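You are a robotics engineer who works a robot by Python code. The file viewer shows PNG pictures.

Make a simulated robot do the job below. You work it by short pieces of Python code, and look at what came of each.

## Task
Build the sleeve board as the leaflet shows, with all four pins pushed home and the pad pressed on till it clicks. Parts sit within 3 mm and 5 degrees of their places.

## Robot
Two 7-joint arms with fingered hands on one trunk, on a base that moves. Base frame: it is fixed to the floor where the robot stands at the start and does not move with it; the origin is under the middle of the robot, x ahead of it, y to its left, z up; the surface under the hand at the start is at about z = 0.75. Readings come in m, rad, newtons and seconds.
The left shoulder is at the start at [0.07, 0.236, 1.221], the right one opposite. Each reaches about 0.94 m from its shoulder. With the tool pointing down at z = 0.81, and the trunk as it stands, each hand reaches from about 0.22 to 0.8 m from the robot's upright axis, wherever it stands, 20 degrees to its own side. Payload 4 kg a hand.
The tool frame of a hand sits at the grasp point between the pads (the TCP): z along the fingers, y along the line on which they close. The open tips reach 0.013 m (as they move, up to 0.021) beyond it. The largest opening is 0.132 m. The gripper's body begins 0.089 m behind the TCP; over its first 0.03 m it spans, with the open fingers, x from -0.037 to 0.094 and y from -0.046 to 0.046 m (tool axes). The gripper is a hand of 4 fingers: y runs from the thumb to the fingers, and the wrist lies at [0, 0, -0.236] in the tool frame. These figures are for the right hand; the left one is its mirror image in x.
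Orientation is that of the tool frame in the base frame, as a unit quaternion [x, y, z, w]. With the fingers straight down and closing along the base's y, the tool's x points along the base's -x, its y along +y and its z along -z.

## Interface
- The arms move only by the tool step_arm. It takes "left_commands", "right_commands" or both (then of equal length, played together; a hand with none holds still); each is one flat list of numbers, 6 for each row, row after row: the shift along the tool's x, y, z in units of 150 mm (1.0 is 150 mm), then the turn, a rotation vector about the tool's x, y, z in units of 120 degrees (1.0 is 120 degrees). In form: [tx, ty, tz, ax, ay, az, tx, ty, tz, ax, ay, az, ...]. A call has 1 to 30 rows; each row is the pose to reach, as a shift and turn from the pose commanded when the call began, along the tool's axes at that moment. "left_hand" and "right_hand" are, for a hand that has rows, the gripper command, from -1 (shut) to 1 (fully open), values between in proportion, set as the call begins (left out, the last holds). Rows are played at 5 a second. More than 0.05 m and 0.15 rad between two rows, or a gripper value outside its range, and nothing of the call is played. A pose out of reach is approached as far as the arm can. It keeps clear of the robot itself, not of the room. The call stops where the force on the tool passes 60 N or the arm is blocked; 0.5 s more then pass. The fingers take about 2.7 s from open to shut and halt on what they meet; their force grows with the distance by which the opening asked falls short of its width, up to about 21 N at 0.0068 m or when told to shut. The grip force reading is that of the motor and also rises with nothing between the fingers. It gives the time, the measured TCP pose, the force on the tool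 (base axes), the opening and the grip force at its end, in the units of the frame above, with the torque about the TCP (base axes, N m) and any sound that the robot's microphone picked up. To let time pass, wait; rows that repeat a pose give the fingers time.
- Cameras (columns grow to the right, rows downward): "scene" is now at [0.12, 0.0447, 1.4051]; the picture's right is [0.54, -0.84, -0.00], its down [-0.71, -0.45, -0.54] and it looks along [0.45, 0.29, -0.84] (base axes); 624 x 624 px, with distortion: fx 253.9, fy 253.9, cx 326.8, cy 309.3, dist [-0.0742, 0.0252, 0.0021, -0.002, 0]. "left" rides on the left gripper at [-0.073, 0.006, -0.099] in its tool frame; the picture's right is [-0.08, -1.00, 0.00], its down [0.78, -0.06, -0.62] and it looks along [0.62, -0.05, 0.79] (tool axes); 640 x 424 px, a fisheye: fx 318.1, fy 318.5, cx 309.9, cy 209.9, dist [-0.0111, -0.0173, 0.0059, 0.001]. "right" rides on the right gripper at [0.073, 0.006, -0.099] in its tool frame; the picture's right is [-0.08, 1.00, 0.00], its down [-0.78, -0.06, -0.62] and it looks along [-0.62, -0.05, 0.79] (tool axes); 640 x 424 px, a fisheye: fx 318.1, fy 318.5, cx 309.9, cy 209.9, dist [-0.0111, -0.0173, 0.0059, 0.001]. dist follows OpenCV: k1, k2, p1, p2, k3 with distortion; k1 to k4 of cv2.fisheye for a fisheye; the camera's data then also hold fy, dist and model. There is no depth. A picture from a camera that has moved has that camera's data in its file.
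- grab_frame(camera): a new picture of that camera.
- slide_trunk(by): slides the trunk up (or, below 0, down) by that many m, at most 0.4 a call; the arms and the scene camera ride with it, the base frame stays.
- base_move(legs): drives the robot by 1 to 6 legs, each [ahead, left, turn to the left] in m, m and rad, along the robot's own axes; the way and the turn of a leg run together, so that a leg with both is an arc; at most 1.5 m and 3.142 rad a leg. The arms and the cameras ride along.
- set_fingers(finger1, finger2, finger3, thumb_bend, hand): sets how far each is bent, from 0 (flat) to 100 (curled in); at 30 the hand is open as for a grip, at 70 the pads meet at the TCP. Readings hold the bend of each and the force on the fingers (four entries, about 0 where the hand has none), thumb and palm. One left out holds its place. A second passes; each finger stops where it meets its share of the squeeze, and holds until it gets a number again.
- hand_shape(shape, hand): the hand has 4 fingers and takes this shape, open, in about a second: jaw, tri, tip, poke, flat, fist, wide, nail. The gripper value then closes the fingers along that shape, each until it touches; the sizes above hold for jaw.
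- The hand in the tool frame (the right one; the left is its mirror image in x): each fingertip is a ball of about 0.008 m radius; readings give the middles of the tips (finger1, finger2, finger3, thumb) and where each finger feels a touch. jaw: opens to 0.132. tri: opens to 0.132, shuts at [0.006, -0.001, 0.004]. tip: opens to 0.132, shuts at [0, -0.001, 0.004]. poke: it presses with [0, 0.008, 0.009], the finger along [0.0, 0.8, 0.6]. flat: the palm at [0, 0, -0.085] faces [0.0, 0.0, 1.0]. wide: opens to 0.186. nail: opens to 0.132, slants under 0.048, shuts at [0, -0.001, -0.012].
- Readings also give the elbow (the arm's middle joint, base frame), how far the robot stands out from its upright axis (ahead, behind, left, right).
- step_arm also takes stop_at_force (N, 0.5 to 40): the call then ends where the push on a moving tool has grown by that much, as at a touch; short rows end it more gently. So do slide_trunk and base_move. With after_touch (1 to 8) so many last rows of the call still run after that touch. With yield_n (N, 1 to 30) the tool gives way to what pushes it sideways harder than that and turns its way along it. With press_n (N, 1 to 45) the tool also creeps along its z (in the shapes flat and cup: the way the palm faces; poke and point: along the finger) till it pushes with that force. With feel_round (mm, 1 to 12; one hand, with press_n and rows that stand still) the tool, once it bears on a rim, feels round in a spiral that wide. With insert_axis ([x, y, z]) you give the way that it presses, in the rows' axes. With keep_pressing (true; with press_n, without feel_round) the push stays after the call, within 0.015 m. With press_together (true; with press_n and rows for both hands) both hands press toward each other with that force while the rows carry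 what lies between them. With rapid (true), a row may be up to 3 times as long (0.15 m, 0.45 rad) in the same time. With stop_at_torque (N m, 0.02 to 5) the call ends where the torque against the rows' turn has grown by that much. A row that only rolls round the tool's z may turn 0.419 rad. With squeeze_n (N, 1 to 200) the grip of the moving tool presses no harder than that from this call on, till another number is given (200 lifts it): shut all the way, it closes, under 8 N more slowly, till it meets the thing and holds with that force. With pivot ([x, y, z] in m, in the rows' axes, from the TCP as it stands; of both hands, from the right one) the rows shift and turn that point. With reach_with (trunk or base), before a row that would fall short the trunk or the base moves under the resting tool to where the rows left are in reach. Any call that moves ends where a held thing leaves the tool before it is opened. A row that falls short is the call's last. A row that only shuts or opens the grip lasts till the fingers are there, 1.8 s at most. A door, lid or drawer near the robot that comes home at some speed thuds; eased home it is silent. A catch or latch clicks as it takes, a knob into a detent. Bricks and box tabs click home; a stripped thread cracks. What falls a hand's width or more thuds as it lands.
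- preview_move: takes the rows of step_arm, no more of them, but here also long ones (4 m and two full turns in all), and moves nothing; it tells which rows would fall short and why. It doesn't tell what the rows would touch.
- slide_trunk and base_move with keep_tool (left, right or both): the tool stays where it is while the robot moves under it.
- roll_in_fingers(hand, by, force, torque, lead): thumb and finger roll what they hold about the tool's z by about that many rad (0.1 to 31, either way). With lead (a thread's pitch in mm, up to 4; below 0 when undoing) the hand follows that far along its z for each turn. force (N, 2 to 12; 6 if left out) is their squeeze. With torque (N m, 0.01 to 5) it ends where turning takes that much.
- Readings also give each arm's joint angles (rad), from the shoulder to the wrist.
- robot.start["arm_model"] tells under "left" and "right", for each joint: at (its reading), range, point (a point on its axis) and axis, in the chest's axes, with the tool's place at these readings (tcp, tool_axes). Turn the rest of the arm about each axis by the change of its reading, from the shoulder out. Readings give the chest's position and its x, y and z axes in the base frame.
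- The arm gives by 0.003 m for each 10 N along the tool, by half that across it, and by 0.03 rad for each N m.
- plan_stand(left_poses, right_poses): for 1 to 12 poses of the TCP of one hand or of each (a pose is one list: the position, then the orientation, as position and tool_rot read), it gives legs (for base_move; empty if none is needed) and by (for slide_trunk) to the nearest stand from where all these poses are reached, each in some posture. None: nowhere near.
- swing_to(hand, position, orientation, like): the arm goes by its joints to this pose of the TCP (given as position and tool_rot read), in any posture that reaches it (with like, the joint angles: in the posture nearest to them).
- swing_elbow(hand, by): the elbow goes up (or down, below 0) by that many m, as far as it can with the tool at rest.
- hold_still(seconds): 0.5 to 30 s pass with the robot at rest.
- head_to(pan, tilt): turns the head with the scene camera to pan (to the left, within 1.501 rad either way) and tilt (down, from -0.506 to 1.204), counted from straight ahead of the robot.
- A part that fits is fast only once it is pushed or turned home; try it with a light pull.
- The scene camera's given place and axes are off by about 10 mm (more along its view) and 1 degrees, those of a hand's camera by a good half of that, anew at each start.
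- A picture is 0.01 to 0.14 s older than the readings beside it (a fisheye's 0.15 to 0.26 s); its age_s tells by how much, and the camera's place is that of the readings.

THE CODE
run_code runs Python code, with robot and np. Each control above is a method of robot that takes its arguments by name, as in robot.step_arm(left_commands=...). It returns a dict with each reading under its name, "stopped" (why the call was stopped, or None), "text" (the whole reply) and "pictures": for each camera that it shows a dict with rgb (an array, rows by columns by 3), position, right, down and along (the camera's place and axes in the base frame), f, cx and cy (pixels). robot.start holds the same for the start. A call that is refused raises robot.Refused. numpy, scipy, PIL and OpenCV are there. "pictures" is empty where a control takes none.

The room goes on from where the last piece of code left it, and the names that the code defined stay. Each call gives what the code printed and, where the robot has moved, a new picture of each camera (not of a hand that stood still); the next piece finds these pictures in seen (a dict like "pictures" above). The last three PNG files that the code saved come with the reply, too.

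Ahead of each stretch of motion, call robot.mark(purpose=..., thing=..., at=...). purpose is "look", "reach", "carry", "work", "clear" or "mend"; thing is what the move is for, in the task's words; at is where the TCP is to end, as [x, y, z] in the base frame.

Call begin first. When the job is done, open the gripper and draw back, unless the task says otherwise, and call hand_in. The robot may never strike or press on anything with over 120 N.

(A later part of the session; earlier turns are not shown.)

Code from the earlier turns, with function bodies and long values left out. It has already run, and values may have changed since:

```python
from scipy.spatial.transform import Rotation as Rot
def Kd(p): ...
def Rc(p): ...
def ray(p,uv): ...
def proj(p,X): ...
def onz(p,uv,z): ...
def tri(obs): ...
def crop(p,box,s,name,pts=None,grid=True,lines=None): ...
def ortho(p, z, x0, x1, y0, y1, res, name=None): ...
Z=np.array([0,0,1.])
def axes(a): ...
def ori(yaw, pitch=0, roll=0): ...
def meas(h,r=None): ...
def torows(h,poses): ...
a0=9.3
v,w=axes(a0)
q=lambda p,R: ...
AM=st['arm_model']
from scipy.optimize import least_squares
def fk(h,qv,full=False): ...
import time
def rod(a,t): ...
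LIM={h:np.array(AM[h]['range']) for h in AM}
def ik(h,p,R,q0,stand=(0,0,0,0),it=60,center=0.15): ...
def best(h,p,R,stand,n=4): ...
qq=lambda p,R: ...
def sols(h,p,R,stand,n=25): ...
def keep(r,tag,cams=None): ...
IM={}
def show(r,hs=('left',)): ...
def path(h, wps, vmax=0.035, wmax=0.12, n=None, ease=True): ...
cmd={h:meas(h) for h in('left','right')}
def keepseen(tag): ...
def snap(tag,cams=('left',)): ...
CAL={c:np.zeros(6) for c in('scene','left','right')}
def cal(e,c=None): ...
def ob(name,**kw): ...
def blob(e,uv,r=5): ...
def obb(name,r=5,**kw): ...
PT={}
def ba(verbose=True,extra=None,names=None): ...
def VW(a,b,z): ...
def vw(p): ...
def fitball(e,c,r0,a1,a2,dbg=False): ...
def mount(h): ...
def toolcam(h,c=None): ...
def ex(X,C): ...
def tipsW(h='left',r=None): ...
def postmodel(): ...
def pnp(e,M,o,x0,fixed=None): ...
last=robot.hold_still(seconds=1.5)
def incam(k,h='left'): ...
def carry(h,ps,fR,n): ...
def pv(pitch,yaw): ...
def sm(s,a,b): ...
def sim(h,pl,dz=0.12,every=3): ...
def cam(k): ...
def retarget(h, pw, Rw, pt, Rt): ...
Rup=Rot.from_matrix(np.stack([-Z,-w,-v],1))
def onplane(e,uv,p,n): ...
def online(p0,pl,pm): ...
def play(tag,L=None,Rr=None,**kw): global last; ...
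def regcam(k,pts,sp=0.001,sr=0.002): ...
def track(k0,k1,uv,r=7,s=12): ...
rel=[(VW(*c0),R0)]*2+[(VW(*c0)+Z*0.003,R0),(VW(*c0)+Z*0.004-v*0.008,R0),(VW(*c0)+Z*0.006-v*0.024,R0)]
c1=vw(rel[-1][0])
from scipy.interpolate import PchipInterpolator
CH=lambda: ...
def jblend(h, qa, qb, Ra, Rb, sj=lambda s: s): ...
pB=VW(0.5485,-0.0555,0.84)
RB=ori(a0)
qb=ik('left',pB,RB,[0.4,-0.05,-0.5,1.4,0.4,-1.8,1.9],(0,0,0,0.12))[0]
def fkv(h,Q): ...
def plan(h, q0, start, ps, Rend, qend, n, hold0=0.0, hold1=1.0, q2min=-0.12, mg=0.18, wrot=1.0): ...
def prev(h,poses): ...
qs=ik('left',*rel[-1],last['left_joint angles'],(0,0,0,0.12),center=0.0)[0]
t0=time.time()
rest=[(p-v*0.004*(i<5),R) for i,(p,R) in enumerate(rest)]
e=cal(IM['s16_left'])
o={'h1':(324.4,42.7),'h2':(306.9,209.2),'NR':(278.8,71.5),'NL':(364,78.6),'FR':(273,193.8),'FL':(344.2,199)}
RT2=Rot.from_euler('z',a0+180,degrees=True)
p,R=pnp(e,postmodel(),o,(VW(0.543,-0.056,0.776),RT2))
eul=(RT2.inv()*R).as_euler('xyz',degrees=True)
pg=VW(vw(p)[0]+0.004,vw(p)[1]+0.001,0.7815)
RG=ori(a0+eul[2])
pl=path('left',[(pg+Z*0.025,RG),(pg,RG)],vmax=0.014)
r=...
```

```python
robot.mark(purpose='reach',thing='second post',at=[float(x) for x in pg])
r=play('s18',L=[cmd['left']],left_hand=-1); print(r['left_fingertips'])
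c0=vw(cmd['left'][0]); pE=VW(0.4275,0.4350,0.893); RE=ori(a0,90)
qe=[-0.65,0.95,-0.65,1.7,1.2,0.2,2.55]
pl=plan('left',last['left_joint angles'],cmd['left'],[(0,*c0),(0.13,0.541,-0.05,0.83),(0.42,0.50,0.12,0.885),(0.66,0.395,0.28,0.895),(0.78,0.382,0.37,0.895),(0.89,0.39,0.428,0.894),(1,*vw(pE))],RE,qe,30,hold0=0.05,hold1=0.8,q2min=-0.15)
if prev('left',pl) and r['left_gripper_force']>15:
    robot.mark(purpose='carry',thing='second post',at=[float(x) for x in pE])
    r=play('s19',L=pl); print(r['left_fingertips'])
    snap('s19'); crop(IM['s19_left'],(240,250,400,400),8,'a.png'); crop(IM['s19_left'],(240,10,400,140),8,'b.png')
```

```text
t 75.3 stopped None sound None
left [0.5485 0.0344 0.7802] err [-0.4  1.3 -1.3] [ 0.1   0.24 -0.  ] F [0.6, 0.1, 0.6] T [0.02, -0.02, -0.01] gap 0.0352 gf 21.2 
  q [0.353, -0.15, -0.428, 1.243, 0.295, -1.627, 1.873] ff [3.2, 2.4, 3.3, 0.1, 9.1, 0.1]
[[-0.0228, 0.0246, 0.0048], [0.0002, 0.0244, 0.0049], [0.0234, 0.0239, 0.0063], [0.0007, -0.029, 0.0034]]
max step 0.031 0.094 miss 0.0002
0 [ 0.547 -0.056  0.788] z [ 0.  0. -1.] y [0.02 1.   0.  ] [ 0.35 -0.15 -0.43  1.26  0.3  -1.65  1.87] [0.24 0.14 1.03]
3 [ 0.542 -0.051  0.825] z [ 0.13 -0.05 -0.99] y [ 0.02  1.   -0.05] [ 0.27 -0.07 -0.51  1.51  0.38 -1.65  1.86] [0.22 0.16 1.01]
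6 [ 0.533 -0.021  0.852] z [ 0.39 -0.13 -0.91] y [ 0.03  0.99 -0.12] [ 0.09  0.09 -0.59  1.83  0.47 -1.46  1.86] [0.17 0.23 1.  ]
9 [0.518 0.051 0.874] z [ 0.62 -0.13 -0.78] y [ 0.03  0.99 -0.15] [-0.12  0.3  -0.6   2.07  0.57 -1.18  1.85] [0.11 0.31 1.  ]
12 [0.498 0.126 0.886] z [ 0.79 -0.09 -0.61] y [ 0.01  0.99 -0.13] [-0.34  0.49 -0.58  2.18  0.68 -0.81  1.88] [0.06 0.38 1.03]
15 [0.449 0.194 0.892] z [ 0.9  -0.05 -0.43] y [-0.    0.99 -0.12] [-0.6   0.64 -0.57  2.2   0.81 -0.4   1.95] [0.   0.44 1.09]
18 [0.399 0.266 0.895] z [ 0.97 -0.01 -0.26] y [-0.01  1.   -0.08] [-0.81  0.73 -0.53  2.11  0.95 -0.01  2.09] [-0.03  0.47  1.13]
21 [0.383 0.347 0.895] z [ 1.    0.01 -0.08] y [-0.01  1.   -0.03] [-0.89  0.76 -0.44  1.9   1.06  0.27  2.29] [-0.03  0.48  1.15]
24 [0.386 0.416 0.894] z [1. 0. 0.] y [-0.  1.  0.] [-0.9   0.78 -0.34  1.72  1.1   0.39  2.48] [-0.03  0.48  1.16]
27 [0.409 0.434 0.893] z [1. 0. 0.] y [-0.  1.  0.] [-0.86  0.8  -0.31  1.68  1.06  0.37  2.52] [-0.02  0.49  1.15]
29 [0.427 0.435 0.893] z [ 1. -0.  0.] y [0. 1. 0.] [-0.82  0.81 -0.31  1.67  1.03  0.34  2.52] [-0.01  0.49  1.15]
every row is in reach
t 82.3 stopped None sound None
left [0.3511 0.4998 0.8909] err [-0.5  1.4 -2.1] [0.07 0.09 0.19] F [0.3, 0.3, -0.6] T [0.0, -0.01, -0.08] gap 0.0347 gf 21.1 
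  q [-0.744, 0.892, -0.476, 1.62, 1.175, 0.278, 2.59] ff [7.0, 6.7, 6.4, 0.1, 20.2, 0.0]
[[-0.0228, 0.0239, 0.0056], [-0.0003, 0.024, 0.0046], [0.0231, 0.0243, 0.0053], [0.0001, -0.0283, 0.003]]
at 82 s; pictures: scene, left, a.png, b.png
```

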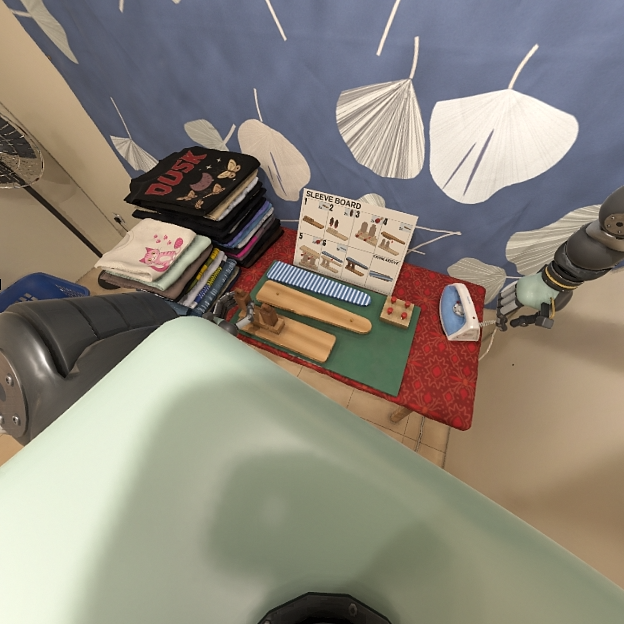

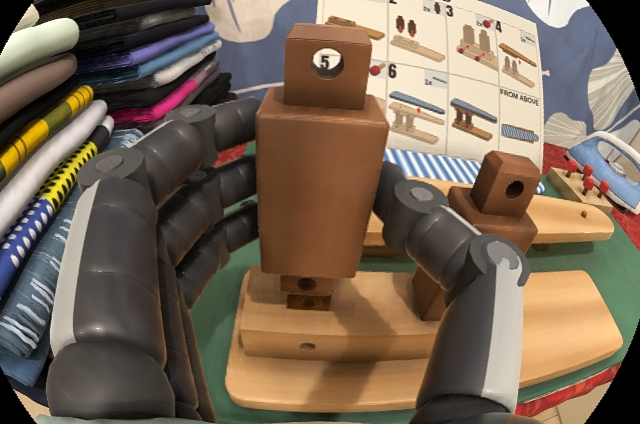

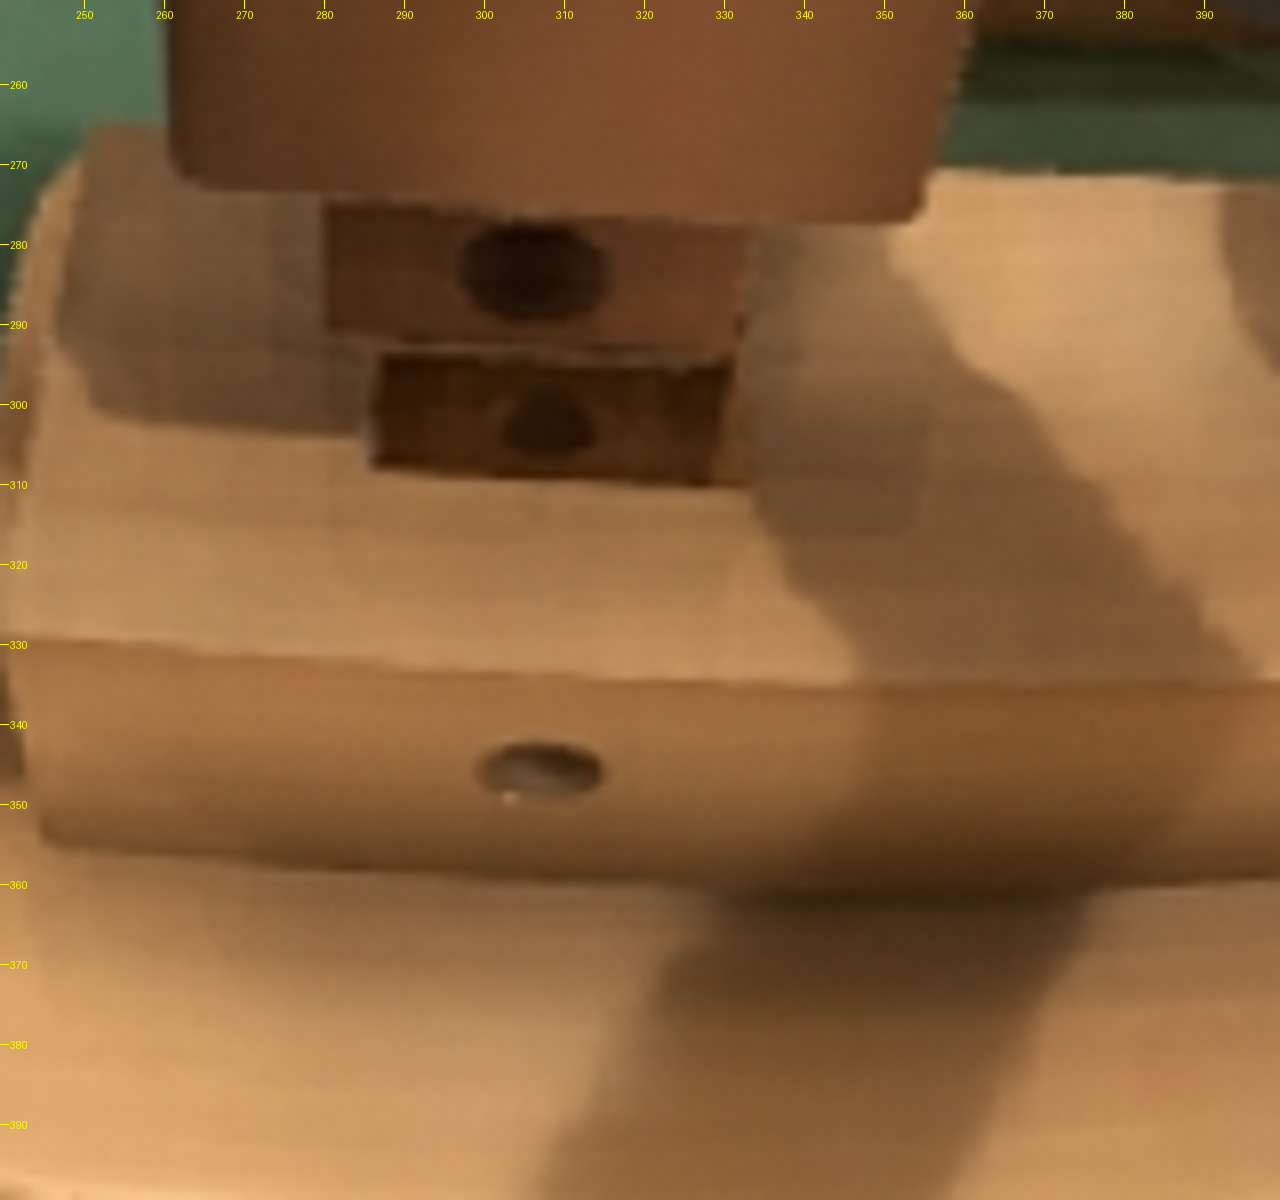

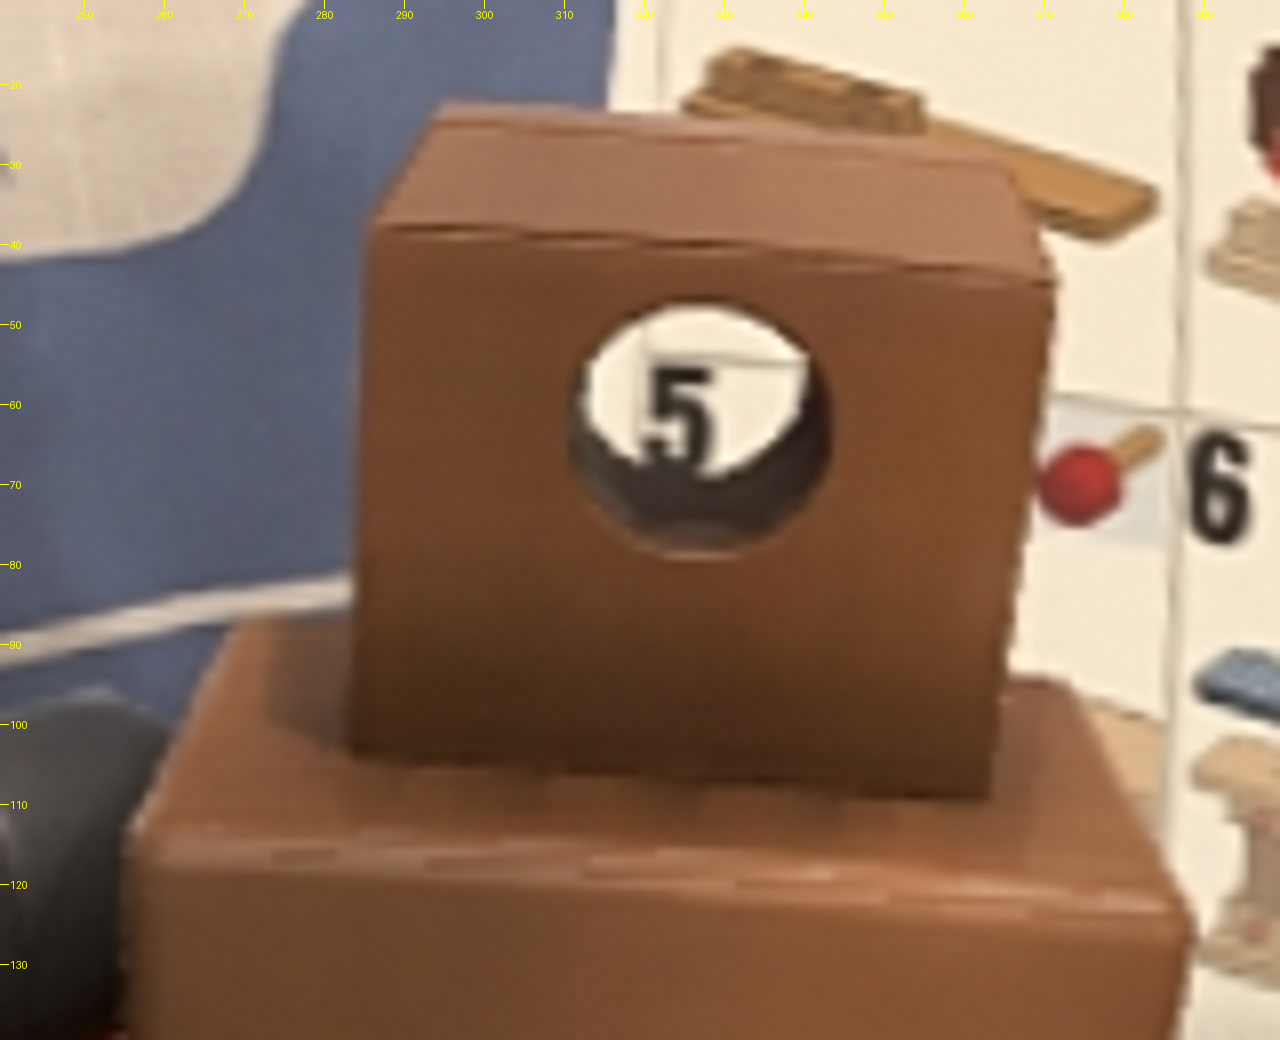

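```python
BM={'m1FL':(0.4248,0.4469,0.815),'m1FR':(0.4248,0.4213,0.815),'H1':(0.4101,0.4341,0.8017),'H2':(0.4101,0.3541,0.8017),'bFL':(0.4101,0.4691,0.815),'bFLb':(0.4101,0.4691,0.7835),'bBL':(0.4541,0.4691,0.815),'bFR':(0.4101,0.3191,0.815),'bFRb':(0.4101,0.3191,0.7835)}
def reg(k,o,M=None,sp=0.0012,sr=0.0025):
    M=M or BM; e=IM[k]; X=np.array([VW(*M[n]) for n in o]); U=np.array(list(o.values()))
    def f(d): return np.r_[((proj(cal(e,CAL[e['cam']]+d),X)-U)/0.4).ravel(),d[:3]/sp,d[3:]/sr]
    s=least_squares(f,np.zeros(6),x_scale=0.001); e['D']=s.x; print('D',np.round(s.x*1000,1),'res',np.round(s.fun[:-6]*0.4,1)); return cam(k)
e=reg('s19_left',{'m1FL':(285.6,307.8),'m1FR':(332.6,310.6),'H1':(307,345.8),'bFL':(240.2,329.2),'bFLb':(244.5,355),'bBL':(250.2,264.8)})
o={'h1':(327,63.2),'h2':(306.1,283.6),'NR':(255.6,115),'NL':(389,123.6),'FR':(260.6,272.8),'FL':(355,277.6)}
pw,Rw=pnp(e,postmodel(),o,(VW(0.433,0.434,0.888),Rup))
print('post centre',vw(pw),'tip',vw(pw+Rw.apply([0.061,0,0])),'axes',[vw(a) for a in Rw.as_matrix().T])
tp,tR=retarget('left',pw,Rw,VW(0.4338,0.4340,0.8497),Rup)
print(vw(tp),vw(cmd['left'][0]),(tR*cmd['left'][1].inv()).as_rotvec(degrees=True))
```

```text
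D [-1.8 -0.3 -0.7 -0.1  0.2  0.2] res [-0.7  0.7  0.5  0.1  0.1 -0.4 -0.7 -0.4  0.6 -0.   0.2  0. ]
rms 0.91 sd mm/deg [0.3 0.1 0.2] [0.1 0.3 0.5]
post centre [0.4318 0.4375 0.8878] tip [0.432  0.4371 0.8268] axes [array([ 0.0024, -0.006 , -1.    ]), array([ 0.0061, -1.    ,  0.006 ]), array([-1.    , -0.0061, -0.0023])]
[0.4295 0.4315 0.8549] [0.4275 0.435  0.893 ] [ 0.316   0.1881 -0.3509]
at 82 s; pictures: none, as the robot has not moved
```

```python
robot.mark(purpose='carry',thing='second post',at=[float(x) for x in tp])
r=play('s20',L=path('left',[(tp+Z*0.029,tR)],n=2))
p,R=cmd['left']; ax=[float(x) for x in R.inv().apply(-Z)]
robot.mark(purpose='work',thing='second post',at=[float(x) for x in tp])
r=play('s20',L=[(p,R)]*12,press_n=12,insert_axis=ax); print(vw(meas('left')[0])-vw(tp), r.get('left_mean force'))
snap('s20'); crop(IM['s20_left'],(220,200,420,400),6,'a.png')
```

```text
t 83.1 stopped None sound None
left [0.3533 0.497  0.8805] err [-0.8  1.8 -3.4] [0.06 0.17 0.22] F [-0.5, 1.2, -0.8] T [0.01, -0.04, 0.02] gap 0.0347 gf 21.5 
  q [-0.719, 0.874, -0.487, 1.59, 1.155, 0.293, 2.585] ff [7.1, 6.8, 6.4, 0.0, 20.1, 0.1]
t 85.7 stopped None sound None
left [0.3539 0.4981 0.852 ] err [0. 0. 0.] [ 0.34 -0.3   0.13] F [-2.6, 3.1, 11.2] T [0.01, -0.06, 0.06] gap 0.0349 gf 20.7 
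  q [-0.642, 0.787, -0.494, 1.452, 1.127, 0.367, 2.609] ff [8.3, 7.5, 7.6, 0.0, 19.3, 0.0]
[ 0.0003  0.0029 -0.0029] [-0.52, 2.5, 1.95]
at 86 s; pictures: scene, left, a.png
```

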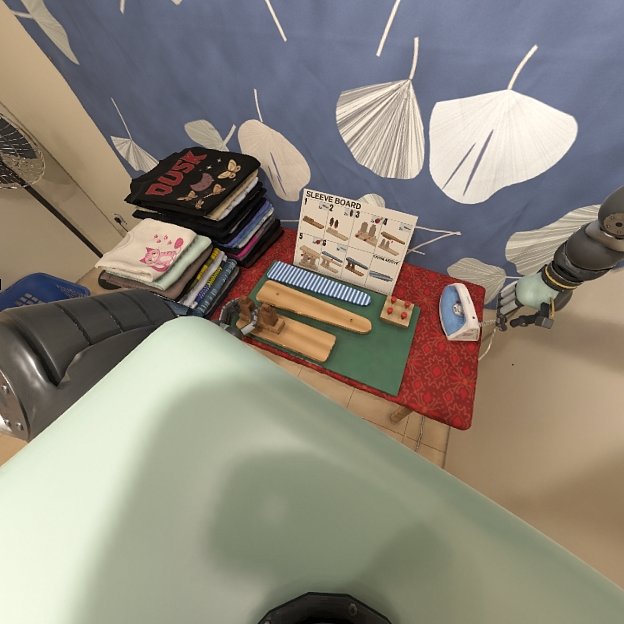

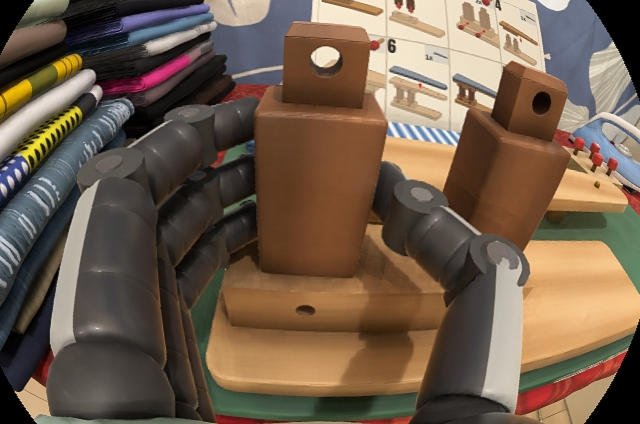

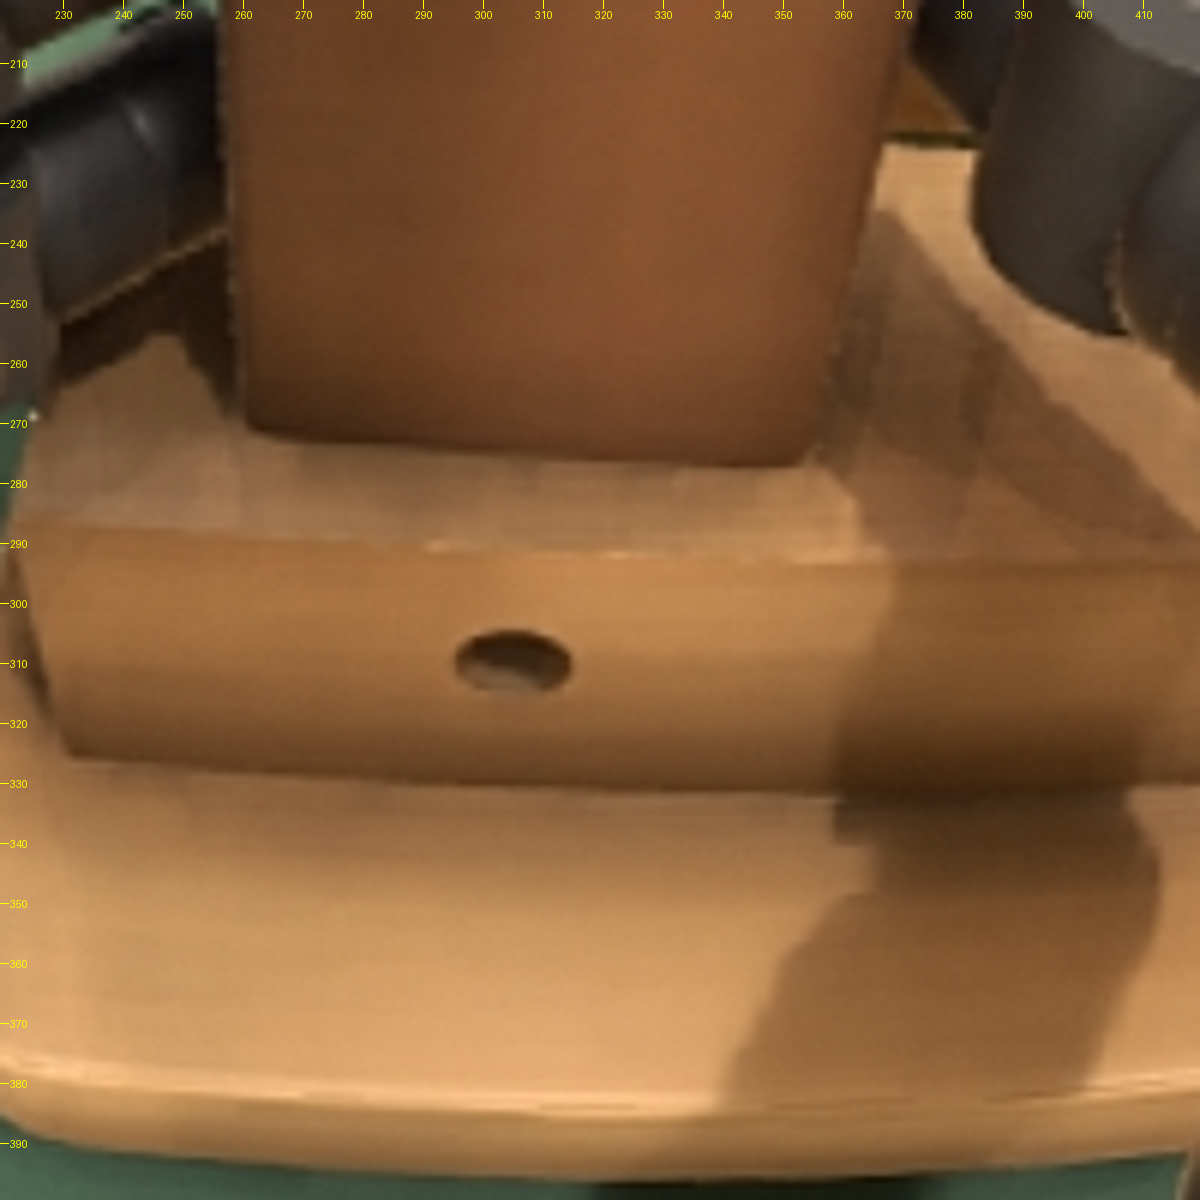

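```python
e=cam('s4_left')
for nm,uv in [('head top front',(307.4,399.3)),('head bottom front',(307.4,384.3)),('shaft foot',(307.3,371.5))]:
    print(nm,vw(onplane(e,uv,VW(0.6291-(0.009 if 'head' in nm else 0.004),0,0),v)))
for uv in[(295.6,395),(319.4,395),(302.5,378),(312.3,378)]: print(vw(onplane(e,uv,VW(0.6291,0,0),v)))
e=reg('s20_left',{'H1':(305,309.6),'bFL':(220.6,285.5),'bFLb':(230.8,325)})
for uv in[(240,379.5),(310,384),(400,381)]: print('plate front top',vw(onz(e,uv,0.7835)))
for uv in[(295.3,309.6),(314.8,309.6),(305,304.5),(305,314.8)]: print('hole',vw(onplane(e,uv,VW(0.4101,0,0),v)))
PINS={'NL':(0.6293,0.0025),'NR':(0.6291,-0.0475),'FL':(0.6787,0.0021),'FR':(0.6788,-0.0477)}
for dz in(0.12,0.07,0.03):
    for k,(a,b) in PINS.items():
        for z in(0.812,0.865):
            q_,e_,m,el=ik('left',VW(a,b,z),ori(a0+45),[0.6,-0.15,-0.4,1.0,0.4,-1.7,2.5],(0,0,0,dz),center=0.3); print(dz,k,z,np.round(q_,2),round(e_,3),round(m,2))
```

```text
head top front [ 0.6201 -0.048   0.8121]
head bottom front [ 0.6201 -0.0481  0.7993]
shaft foot [ 0.6251 -0.0479  0.7859]
[ 0.6291 -0.0567  0.8058]
[ 0.6291 -0.0381  0.8053]
[ 0.6291 -0.0515  0.7904]
[ 0.6291 -0.0436  0.7901]
D [ 1.4  0.2  0.4 -0.4  0.1 -1. ] res [-0.  -0.4  0.3  0.1 -0.2  0.3]
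plate front top [0.3821 0.4611 0.7835]
plate front top [0.382  0.4308 0.7835]
plate front top [0.382  0.3904 0.7835]
hole [0.4101 0.4383 0.8011]
hole [0.4101 0.4298 0.8017]
hole [0.4101 0.4343 0.8053]
hole [0.4101 0.4339 0.7972]
0.12 NL 0.812 [ 0.54 -0.15 -0.29  1.05  0.51 -1.63  2.33] 0.0 0.25
0.12 NL 0.865 [ 0.57 -0.1  -0.37  1.18  0.59 -1.79  2.31] 0.0 0.22
0.12 NR 0.812 [ 0.61 -0.22 -0.31  0.93  0.46 -1.57  2.43] 0.0 0.18
0.12 NR 0.865 [ 0.63 -0.19 -0.4   1.06  0.6  -1.73  2.35] 0.0 0.21
0.12 FL 0.812 [ 0.72 -0.18 -0.16  0.76  0.35 -1.5   2.41] 0.0 0.22
0.12 FL 0.865 [ 0.72 -0.16 -0.24  0.91  0.49 -1.66  2.32] 0.0 0.24
0.12 FR 0.812 [ 0.82 -0.25 -0.16  0.56  0.28 -1.41  2.54] 0.0 0.15
0.12 FR 0.865 [ 0.79 -0.24 -0.24  0.77  0.41 -1.59  2.44] 0.0 0.16
0.07 NL 0.812 [ 0.57 -0.1  -0.37  1.18  0.59 -1.78  2.31] 0.0 0.23
0.07 NL 0.865 [ 0.6  -0.07 -0.39  1.3   0.51 -1.92  2.4 ] 0.0 0.09
0.07 NR 0.812 [ 0.63 -0.19 -0.4   1.05  0.6  -1.72  2.36] 0.0 0.21
0.07 NR 0.865 [ 0.66 -0.15 -0.46  1.17  0.6  -1.88  2.39] 0.0 0.13
0.07 FL 0.812 [ 0.72 -0.16 -0.23  0.91  0.48 -1.65  2.32] 0.0 0.24
0.07 FL 0.865 [ 0.75 -0.13 -0.31  1.02  0.55 -1.81  2.29] 0.0 0.2
0.07 FR 0.812 [ 0.79 -0.24 -0.23  0.76  0.41 -1.58  2.45] 0.0 0.16
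0.07 FR 0.865 [ 0.81 -0.22 -0.31  0.88  0.54 -1.74  2.36] 0.0 0.18
0.03 NL 0.812 [ 0.59 -0.07 -0.39  1.27  0.54 -1.89  2.37] 0.0 0.12
0.03 NL 0.865 [ 0.63 -0.06 -0.37  1.37  0.41 -2.01  2.49] 0.002 0.0
0.03 NR 0.812 [ 0.65 -0.16 -0.45  1.14  0.62 -1.84  2.37] 0.0 0.16
0.03 NR 0.865 [ 0.69 -0.13 -0.46  1.25  0.51 -1.97  2.47] 0.0 0.03
0.03 FL 0.812 [ 0.74 -0.14 -0.3   0.99  0.55 -1.77  2.29] 0.0 0.24
0.03 FL 0.865 [ 0.77 -0.1  -0.33  1.1   0.51 -1.91  2.35] 0.0 0.1
0.03 FR 0.812 [ 0.8  -0.23 -0.29  0.85  0.51 -1.7   2.37] 0.0 0.18
0.03 FR 0.865 [ 0.84 -0.2  -0.37  0.95  0.58 -1.85  2.34] 0.0 0.16
at 86 s; pictures: none, as the robot has not moved
```

```python
c0=vw(cmd['left'][0]); R0=cmd['left'][1]
rel=[(VW(*c0),R0)]*2+[(VW(*c0)+Z*0.003-v*0.003,R0),(VW(*c0)+Z*0.005-v*0.016,R0),(VW(*c0)+Z*0.007-v*0.034,R0)]
c1=vw(rel[-1][0]); pB=VW(0.6293,0.0025,0.868); RB=ori(a0+45)
qs=ik('left',*rel[-1],last['left_joint angles'],(0,0,0,0.12),center=0.0)[0]
pl=plan('left',qs,rel[-1],[(0,*c1),(0.08,0.384,0.415,0.865),(0.32,0.385,0.27,0.875),(0.58,0.49,0.14,0.88),(0.82,0.59,0.04,0.88),(1,*vw(pB))],RB,[0.57,-0.1,-0.37,1.18,0.59,-1.79,2.31],25,hold0=0.2,q2min=-0.13)
ok=prev('left',rel+pl)
prev('left',rel+pl[::2]+[(pB,RB),(VW(0.6293,0.0025,0.812),RB),(VW(0.6291,-0.0475,0.86),RB),(VW(0.6291,-0.0475,0.812),RB),(VW(0.6787,0.002,0.86),RB),(VW(0.6787,0.002,0.812),RB),(VW(0.6787,-0.0477,0.86),RB),(VW(0.6787,-0.0477,0.812),RB)])
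```

```text
max step 0.031 0.107 miss 0.0001
0 [0.392 0.431 0.86 ] z [ 1.   -0.01 -0.  ] y [0.01 1.   0.01] [-0.74  0.8  -0.51  1.52  1.2   0.38  2.61] [0.   0.48 1.14]
3 [0.384 0.389 0.868] z [ 1.   -0.01 -0.  ] y [0.01 1.   0.01] [-0.73  0.8  -0.6   1.62  1.24  0.34  2.5 ] [0.   0.48 1.13]
6 [0.385 0.304 0.873] z [ 1.    0.03 -0.09] y [-0.04  1.   -0.09] [-0.67  0.75 -0.74  1.84  1.23  0.18  2.3 ] [0.   0.47 1.12]
9 [0.4   0.231 0.877] z [ 0.95  0.07 -0.3 ] y [-0.14  0.96 -0.22] [-0.58  0.69 -0.83  2.07  1.19 -0.14  2.15] [0.01 0.45 1.09]
12 [0.462 0.167 0.88 ] z [ 0.87  0.06 -0.5 ] y [-0.24  0.92 -0.31] [-0.35  0.56 -0.82  2.15  1.12 -0.57  2.06] [0.05 0.4  1.04]
15 [0.521 0.108 0.88 ] z [ 0.72  0.01 -0.69] y [-0.36  0.86 -0.36] [-0.1   0.39 -0.76  2.08  1.05 -1.03  2.04] [0.12 0.34 1.01]
18 [0.576 0.053 0.88 ] z [ 0.51 -0.02 -0.86] y [-0.49  0.81 -0.31] [ 0.17  0.2  -0.67  1.85  0.97 -1.42  2.07] [0.2  0.26 1.  ]
21 [0.612 0.019 0.876] z [ 0.23 -0.02 -0.97] y [-0.63  0.75 -0.16] [ 0.42  0.03 -0.55  1.5   0.87 -1.7   2.11] [0.27 0.19 1.03]
24 [0.629 0.003 0.868] z [ 0. -0. -1.] y [-0.71  0.71 -0.  ] [ 0.6  -0.1  -0.43  1.14  0.8  -1.8   2.15] [0.32 0.14 1.07]
every row is in reach
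left hand would fall short: row 22 (row 22: the arm would meet the robot's body; short by 0.012 m and 0.0 rad; another posture of the arm reaches the last pose; with reach_with the robot looks for a place from which the rows are in reach)
at 86 s; pictures: scene
```

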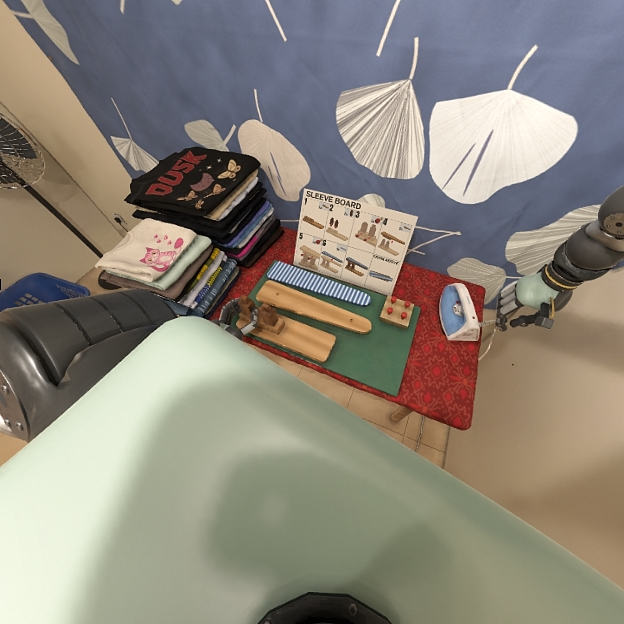

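```python
robot.mark(purpose='clear',thing='second post',at=[float(x) for x in rel[-1][0]])
r=play('s21',L=rel+pl[:1],left_hand=-0.15)
robot.mark(purpose='reach',thing='pin',at=[float(x) for x in pB])
if prev('left',pl[1:]):
    r=play('s21',L=pl[1:],left_hand=1.0)
    last=robot.hand_shape(shape='tip',hand='left'); show(last); print(last['left_fingertips'],tipsW())
    snap('s21'); crop(IM['s21_left'],(180,0,480,240),4,'a.png')
```

```text
t 89.6 stopped None sound None
left [0.3161 0.4886 0.856 ] err [-1.4 -0.6 -4.4] [-0.11  0.32  0.22] F [-0.9, 0.4, 0.4] T [-0.03, 0.01, 0.01] gap 0.0555 gf 0.0 
  q [-0.738, 0.782, -0.489, 1.503, 1.18, 0.391, 2.604] ff [0.0, 0.0, 0.0, 0.0, 0.0, 0.0]
every row is in reach
t 94.8 stopped None sound None
left [0.6206 0.1005 0.865 ] err [-0.  -3.7 -3. ] [-0.1  -0.05 -0.2 ] F [-0.1, -0.2, 0.9] T [0.0, -0.01, 0.03] gap 0.1316 gf 0.1 
  q [0.637, -0.108, -0.473, 1.079, 1.026, -1.801, 1.948] ff [0.0, 0.0, 0.0, 0.0, 0.0, 0.0]
t 95.7 stopped None sound None
left [0.6201 0.101  0.865 ] err [-0.5 -3.2 -3. ] [-0.1  -0.05 -0.2 ] F [-0.7, 0.0, 0.8] T [0.03, 0.02, 0.06] gap 0.1316 gf 0.0 
  q [0.637, -0.106, -0.475, 1.079, 1.026, -1.805, 1.948] ff [0.0, 0.0, 0.1, 0.0, 0.0, 0.1]
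[[-0.0227, 0.1021, -0.0113], [0.0001, 0.0741, 0.0047], [0.0232, 0.1003, -0.0094], [-0.0009, -0.0755, 0.004]] [[ 0.5724  0.0879  0.8761]
 [ 0.576   0.052   0.8602]
 [ 0.5411  0.0543  0.8742]
 [ 0.6821 -0.0535  0.8611]]
at 96 s; pictures: scene, left, a.png
```

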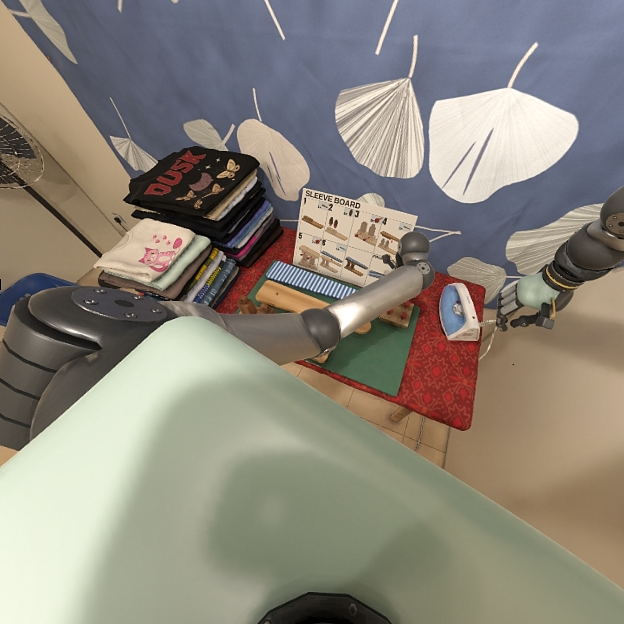

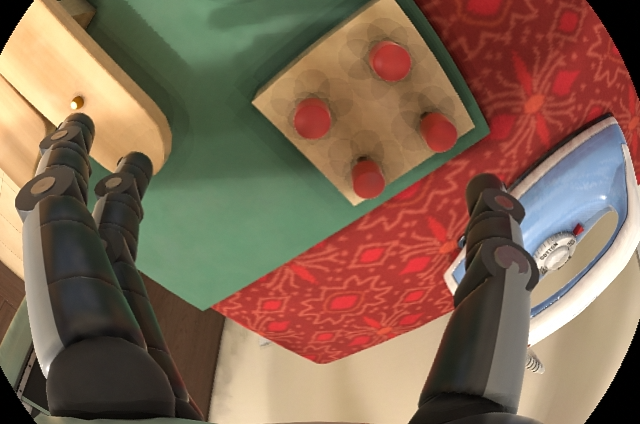

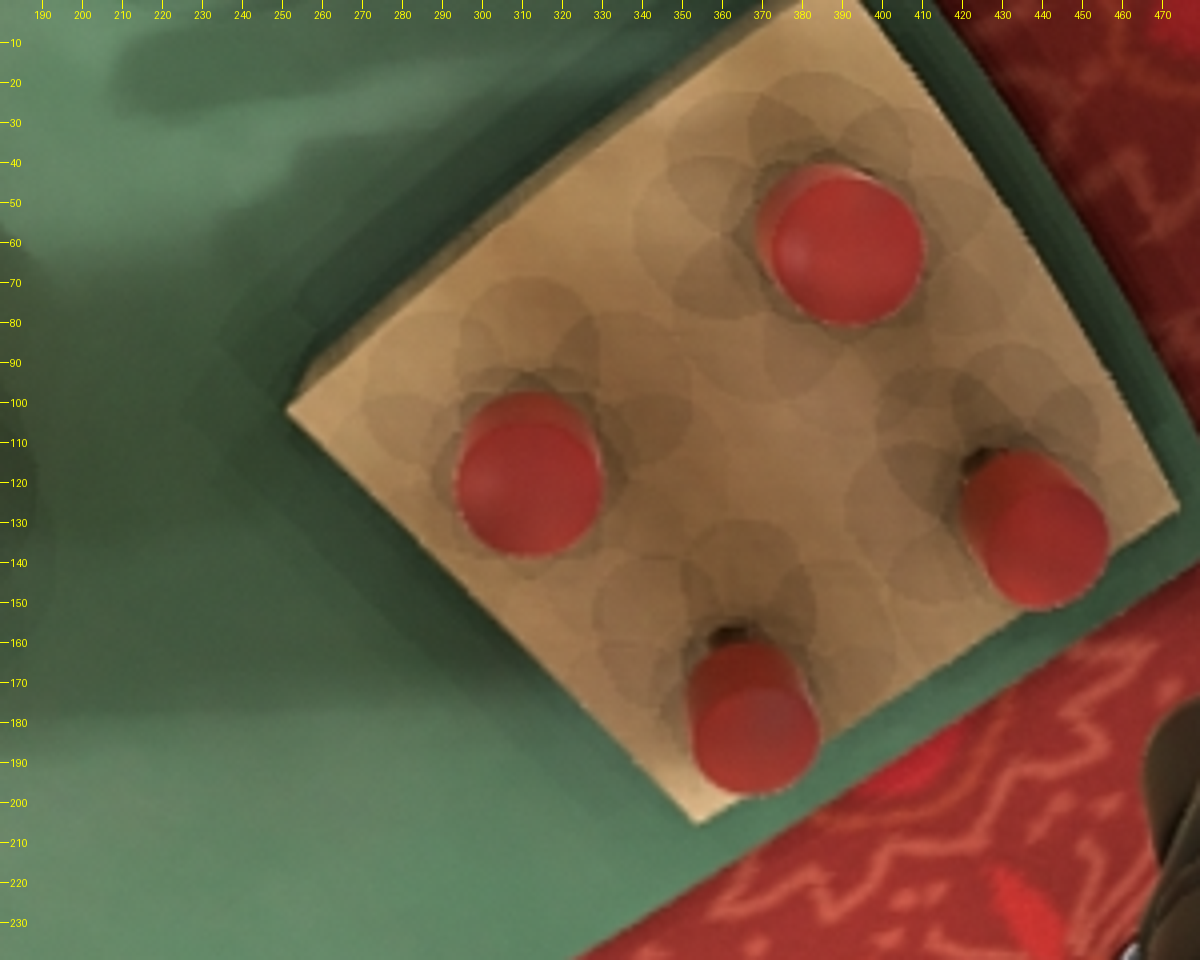

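```python
ob('pNL',s21_left=(311.5,121.5)); ob('pFL',s21_left=(391.3,62)); ob('pFR',s21_left=(440.5,136.3)); ob('pNR',s21_left=(368.3,184.6))
ob('hNL',s21_left=(250.8,102)); ob('hNR',s21_left=(353.6,205.6),s16_left=(362,21.6),s17_left=(387.2,28.4)); ob('hFR',s21_left=(474.6,126.8))
ob('hNL',s17_left=(75.5,44.5),s16_left=(152.3,21.3))
MNT={h:mount(h) for h in('left','right')}; print(MNT['left'][0],MNT['left'][2])
ba(verbose=('p','h','H','bF'),extra=ex)
def truepose(k,h='left'):
    # tool pose that the registered camera implies
    e=cam(k); t=toolcam(h); R=Rc(e)@Rc(t).T; return e['position']-R@t['position'],Rot.from_matrix(R)
pt_,Rt_=truepose('s21_left'); print(vw(pt_),vw(meas('left')[0]),(Rt_*RB.inv()).as_rotvec(degrees=True))
```

```text
[-0.0736  0.0055 -0.099 ] [0.0009 0.0011 0.0009]
scene [  1.4  -0.5 -16.7   0.1   2.7   7.8] +- [4.1 5.3 1.9 7.2 5.4 3.3]
left [-0.6  6.2  7.   0.3 -4.2  2. ] +- [0.5 0.5 0.5 2.5 2.2 1.9]
right [ 2.1  2.4 -5.5 -2.8 -3.  -0.4] +- [0.9 0.8 1.  2.8 2.9 2.4]
bFL [0.329  0.5302 0.8135] vw [0.4103 0.4701] +- [1.4 1.4 2.7]
bFR [0.3533 0.3811 0.8147] vw [0.4102 0.319 ] +- [0.7 0.5 0.9]
hNL [0.5932 0.1252 0.7852] vw [0.6056 0.0277] +- [0.5 0.5 0.7]
hNR [0.6091 0.0265 0.7851] vw [ 0.6054 -0.0723] +- [0.5 0.5 0.7]
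hFR [0.7076 0.042  0.7858] vw [ 0.7051 -0.0729] +- [0.8 0.7 1. ]
hFL [0.6944 0.1422 0.7805] vw [0.7082 0.0282] +- [4.7 1.8 9.3]
pNR [0.6296 0.0553 0.812 ] vw [ 0.6303 -0.0471] +- [0.5 0.5 0.7]
pNL [0.6219 0.1048 0.8121] vw [0.6306 0.0029] +- [0.5 0.5 0.7]
pFR [0.6786 0.0632 0.812 ] vw [ 0.6799 -0.0473] +- [0.6 0.6 0.8]
pFL [0.671  0.1126 0.8118] vw [0.6804 0.0027] +- [0.6 0.6 0.9]
bFRb [0.3533 0.3812 0.7834] vw [0.4102 0.3191] +- [1.5 0.9 2.5]
H2 [0.3473 0.4156 0.8022] vw [0.4099 0.354 ] +- [1.2 0.5 1.8]
s0_left rms 0.21 [-0.8  0.  -0.5  0.7 -0.5 -0.8] []
s0_right rms 0.26 [ 0.1  0.9  0.1 -1.6  0.1  0.4] []
s0_scene rms 0.25 [ 0.  -0.  -0.1  0.   0.   0.1] []
s11_left rms 0.33 [ 0.2  0.4  1.8 -1.1 -1.3  2.6] []
s12_left rms 0.41 [-0.5  0.4 -0.9  0.8  0.3 -2.8] []
s13_left rms 0.19 [-0.4  0.  -0.2 -0.2 -0.4  0.1] []
s14_left rms 0.13 [ 0.7 -0.3 -0.   0.3  0.5 -0.3] []
s15_left rms 0.18 [ 0.9 -0.3 -0.1  0.   1.5  0.5] []
s16_left rms 0.18 [-1.5 -0.8 -0.2  0.6 -0.4 -0.9] []
s17_left rms 0.16 [ 1.5  0.6  0.8 -0.4  0.2  1. ] []
s1_left rms 0.22 [-0.   0.4  0.2 -1.2 -0.5  0.9] []
s1_right rms 0.3 [-0.2 -0.3 -0.5  1.4  0.1 -1. ] []
s21_left rms 0.17 [ 0.1  0.2 -0.1  0.1  0.5  0. ] []
s2_right rms 0.22 [ 0.3 -0.   0.4 -0.2 -0.1  0.6] []
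s3_left rms 0.25 [-0.6 -0.2  1.1  0.3 -0.4 -1. ] []
s4_left rms 0.31 [ 1.1  1.1 -1.3 -0.8  0.9 -0.2] []
s5_left rms 0.21 [-0.3 -1.6  0.4  0.8 -0.5  1.1] []
[0.6283 0.     0.8644] [ 0.6283 -0.0005  0.865 ] [-0.0829  0.0117 -0.1356]
at 96 s; pictures: none, as the robot has not moved
```

```python
cmd['left']=((pt_+meas('left')[0])/2,RB)
def pingrasp(n,R): return np.array([PT[n][0],PT[n][1],0.8095])+R.apply([0,0.001,0])
pg=pingrasp('pNL',RB)
pl=path('left',[(pg+Z*0.03,RB),(pg,RB)],vmax=0.008); print(len(pl))
if prev('left',pl):
    robot.mark(purpose='reach',thing='pin',at=[float(x) for x in pg])
    r=play('s22',L=pl,left_hand=-0.5); print(r['left_fingertips'])
    snap('s22'); crop(IM['s22_left'],(220,120,400,260),7,'a.png')
```

```text
9
every row is in reach
t 98.7 stopped None sound None
left [0.6222 0.1067 0.809 ] err [ 1.1  1.3 -0.5] [-0.1  -0.05 -0.2 ] F [-0.3, 0.2, -0.9] T [-0.02, 0.0, 0.01] gap 0.0336 gf 0.0 
  q [0.604, -0.202, -0.272, 0.937, 0.934, -1.566, 1.92] ff [0.0, 0.0, 0.0, 0.1, 0.0, 0.0]
[[-0.023, 0.1019, -0.0118], [0.0, 0.024, 0.0052], [0.0234, 0.0972, -0.0078], [0.0, -0.026, 0.0041]]
at 99 s; pictures: scene, left, a.png
```

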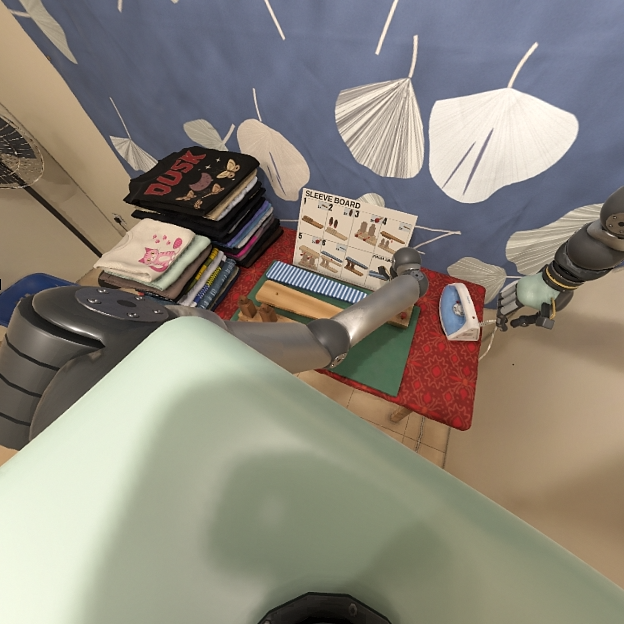

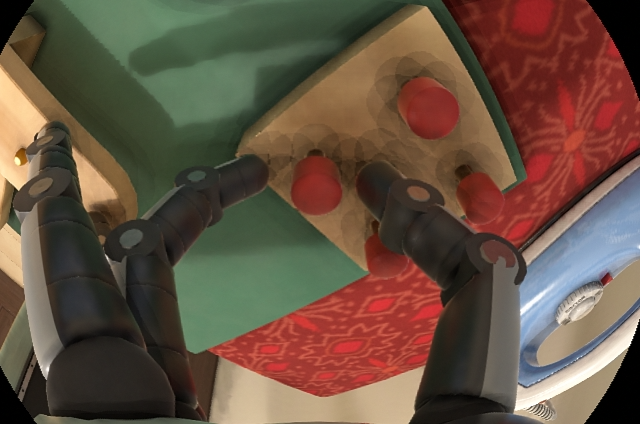

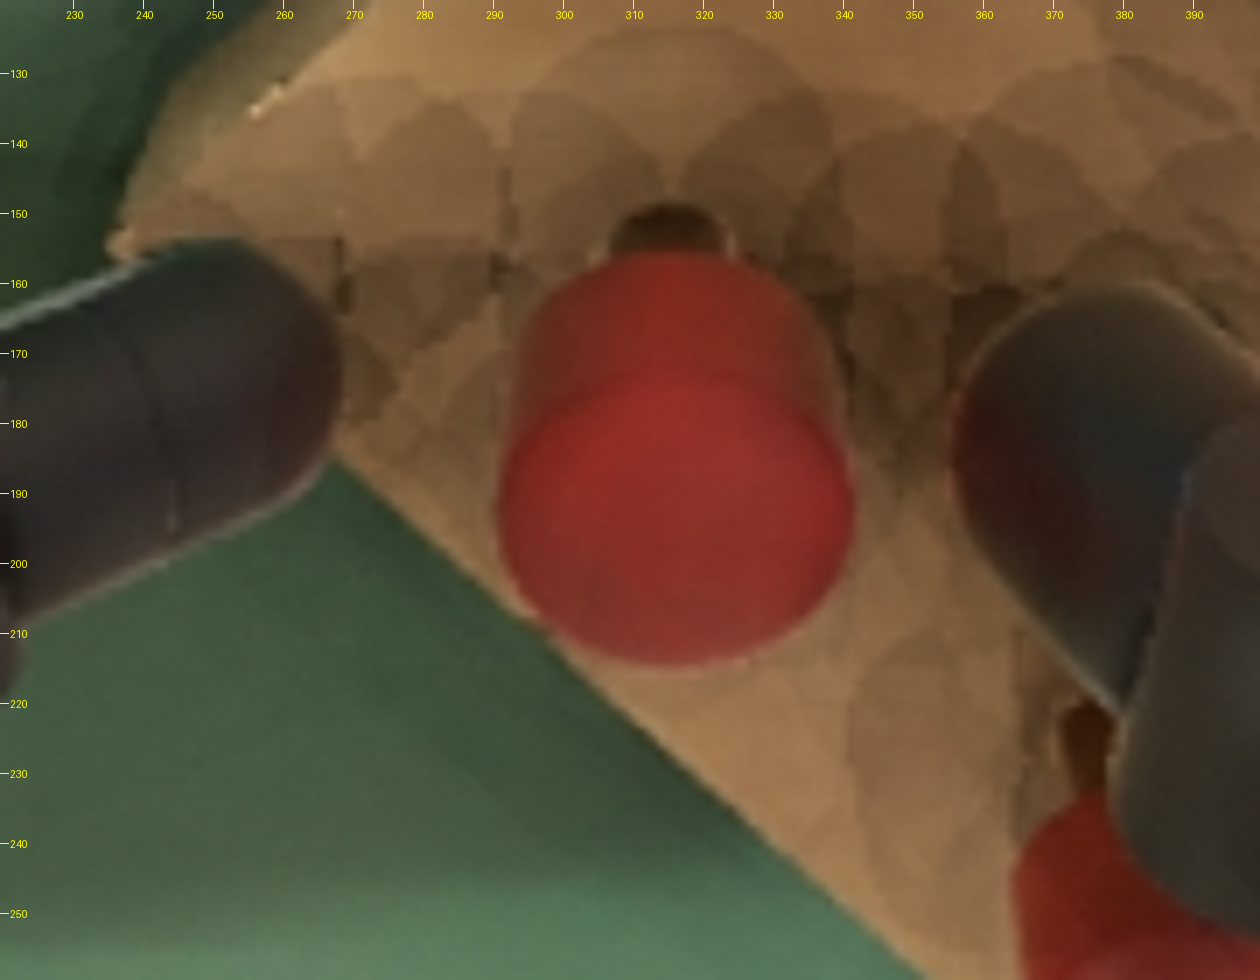

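```python
ob('pNL',s22_left=(316.1,193.6)); ob('pFL',s22_left=(432.2,111.6)); ob('hNL',s22_left=(234.8,154.3)); ob('hFR',s22_left=(515.8,179.5)); ob('hFL',s22_left=(421,5.5))
tc=toolcam('left')
def headtop(tc,uvl,uvr,r=0.009):
    a,b=ray(tc,uvl),ray(tc,uvr); ang=np.arccos(a@b)/2; m=(a+b)/np.linalg.norm(a+b); return tc['position']+m*r/np.sin(ang)
print('by width',headtop(tc,(290.6,192),(341.6,195)))
ba(verbose=('p',),extra=ex)
pt_,Rt_=truepose('s22_left'); print('in tool',Rt_.inv().apply(PT['pNL']-pt_), vw(pt_))
```

```text
by width [-0.0002 -0.0014 -0.0055]
scene [  1.7  -0.7 -16.5  -0.4   2.4   8. ] +- [4.1 5.3 1.9 7.2 5.4 3.3]
left [-0.5  6.4  6.9  1.1 -4.1  2.8] +- [0.5 0.5 0.5 2.4 2.2 1.9]
right [ 2.2  2.7 -5.2 -1.2 -3.  -1. ] +- [0.9 0.7 1.  2.8 2.9 2.4]
pNR [0.6294 0.0553 0.8119] vw [ 0.63   -0.0471] +- [0.5 0.5 0.7]
pNL [0.6216 0.1047 0.812 ] vw [0.6304 0.0029] +- [0.5 0.5 0.7]
pFR [0.6784 0.0632 0.8118] vw [ 0.6797 -0.0473] +- [0.6 0.6 0.8]
pFL [0.671  0.1126 0.8113] vw [0.6804 0.0027] +- [0.5 0.5 0.8]
s0_left rms 0.21 [-0.9 -0.  -0.3  0.5 -0.7 -1. ] []
s0_right rms 0.31 [ 0.1  0.9  0.1 -1.5  0.1  0.2] []
s0_scene rms 0.25 [ 0.  -0.  -0.1 -0.   0.   0.1] []
s11_left rms 0.33 [ 0.2  0.4  1.8 -1.2 -1.3  2.6] []
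s12_left rms 0.41 [-0.5  0.4 -1.   0.8  0.3 -2.8] []
s13_left rms 0.19 [-0.4  0.  -0.2 -0.2 -0.4  0.1] []
s14_left rms 0.13 [ 0.7 -0.3 -0.   0.3  0.5 -0.3] []
s15_left rms 0.19 [ 0.9 -0.3 -0.1  0.   1.5  0.5] []
s16_left rms 0.21 [-1.6 -0.7 -0.   0.4 -0.4 -0.9] []
s17_left rms 0.14 [ 1.4  0.6  1.  -0.5  0.3  0.9] []
s1_left rms 0.23 [-0.1  0.4  0.3 -1.3 -0.8  0.8] []
s1_right rms 0.33 [-0.2 -0.3 -0.4  1.3  0.  -1.1] []
s21_left rms 0.19 [-0.1  0.2  0.  -0.1  0.3 -0.7] []
s22_left rms 0.19 [ 0.6  0.2 -0.8  0.3  0.4  1.6] []
s2_right rms 0.22 [ 0.3  0.1  0.4 -0.2 -0.1  0.9] []
s3_left rms 0.26 [-0.7 -0.3  1.1  0.6 -0.2 -1.3] []
s4_left rms 0.31 [ 1.1  1.  -1.3 -0.7  1.  -0.2] []
s5_left rms 0.2 [-0.4 -1.8  0.4  0.8 -0.4  1. ] []
in tool [ 0.0015 -0.0016 -0.0032] [0.6303 0.005  0.8089]
at 99 s; pictures: none, as the robot has not moved
```

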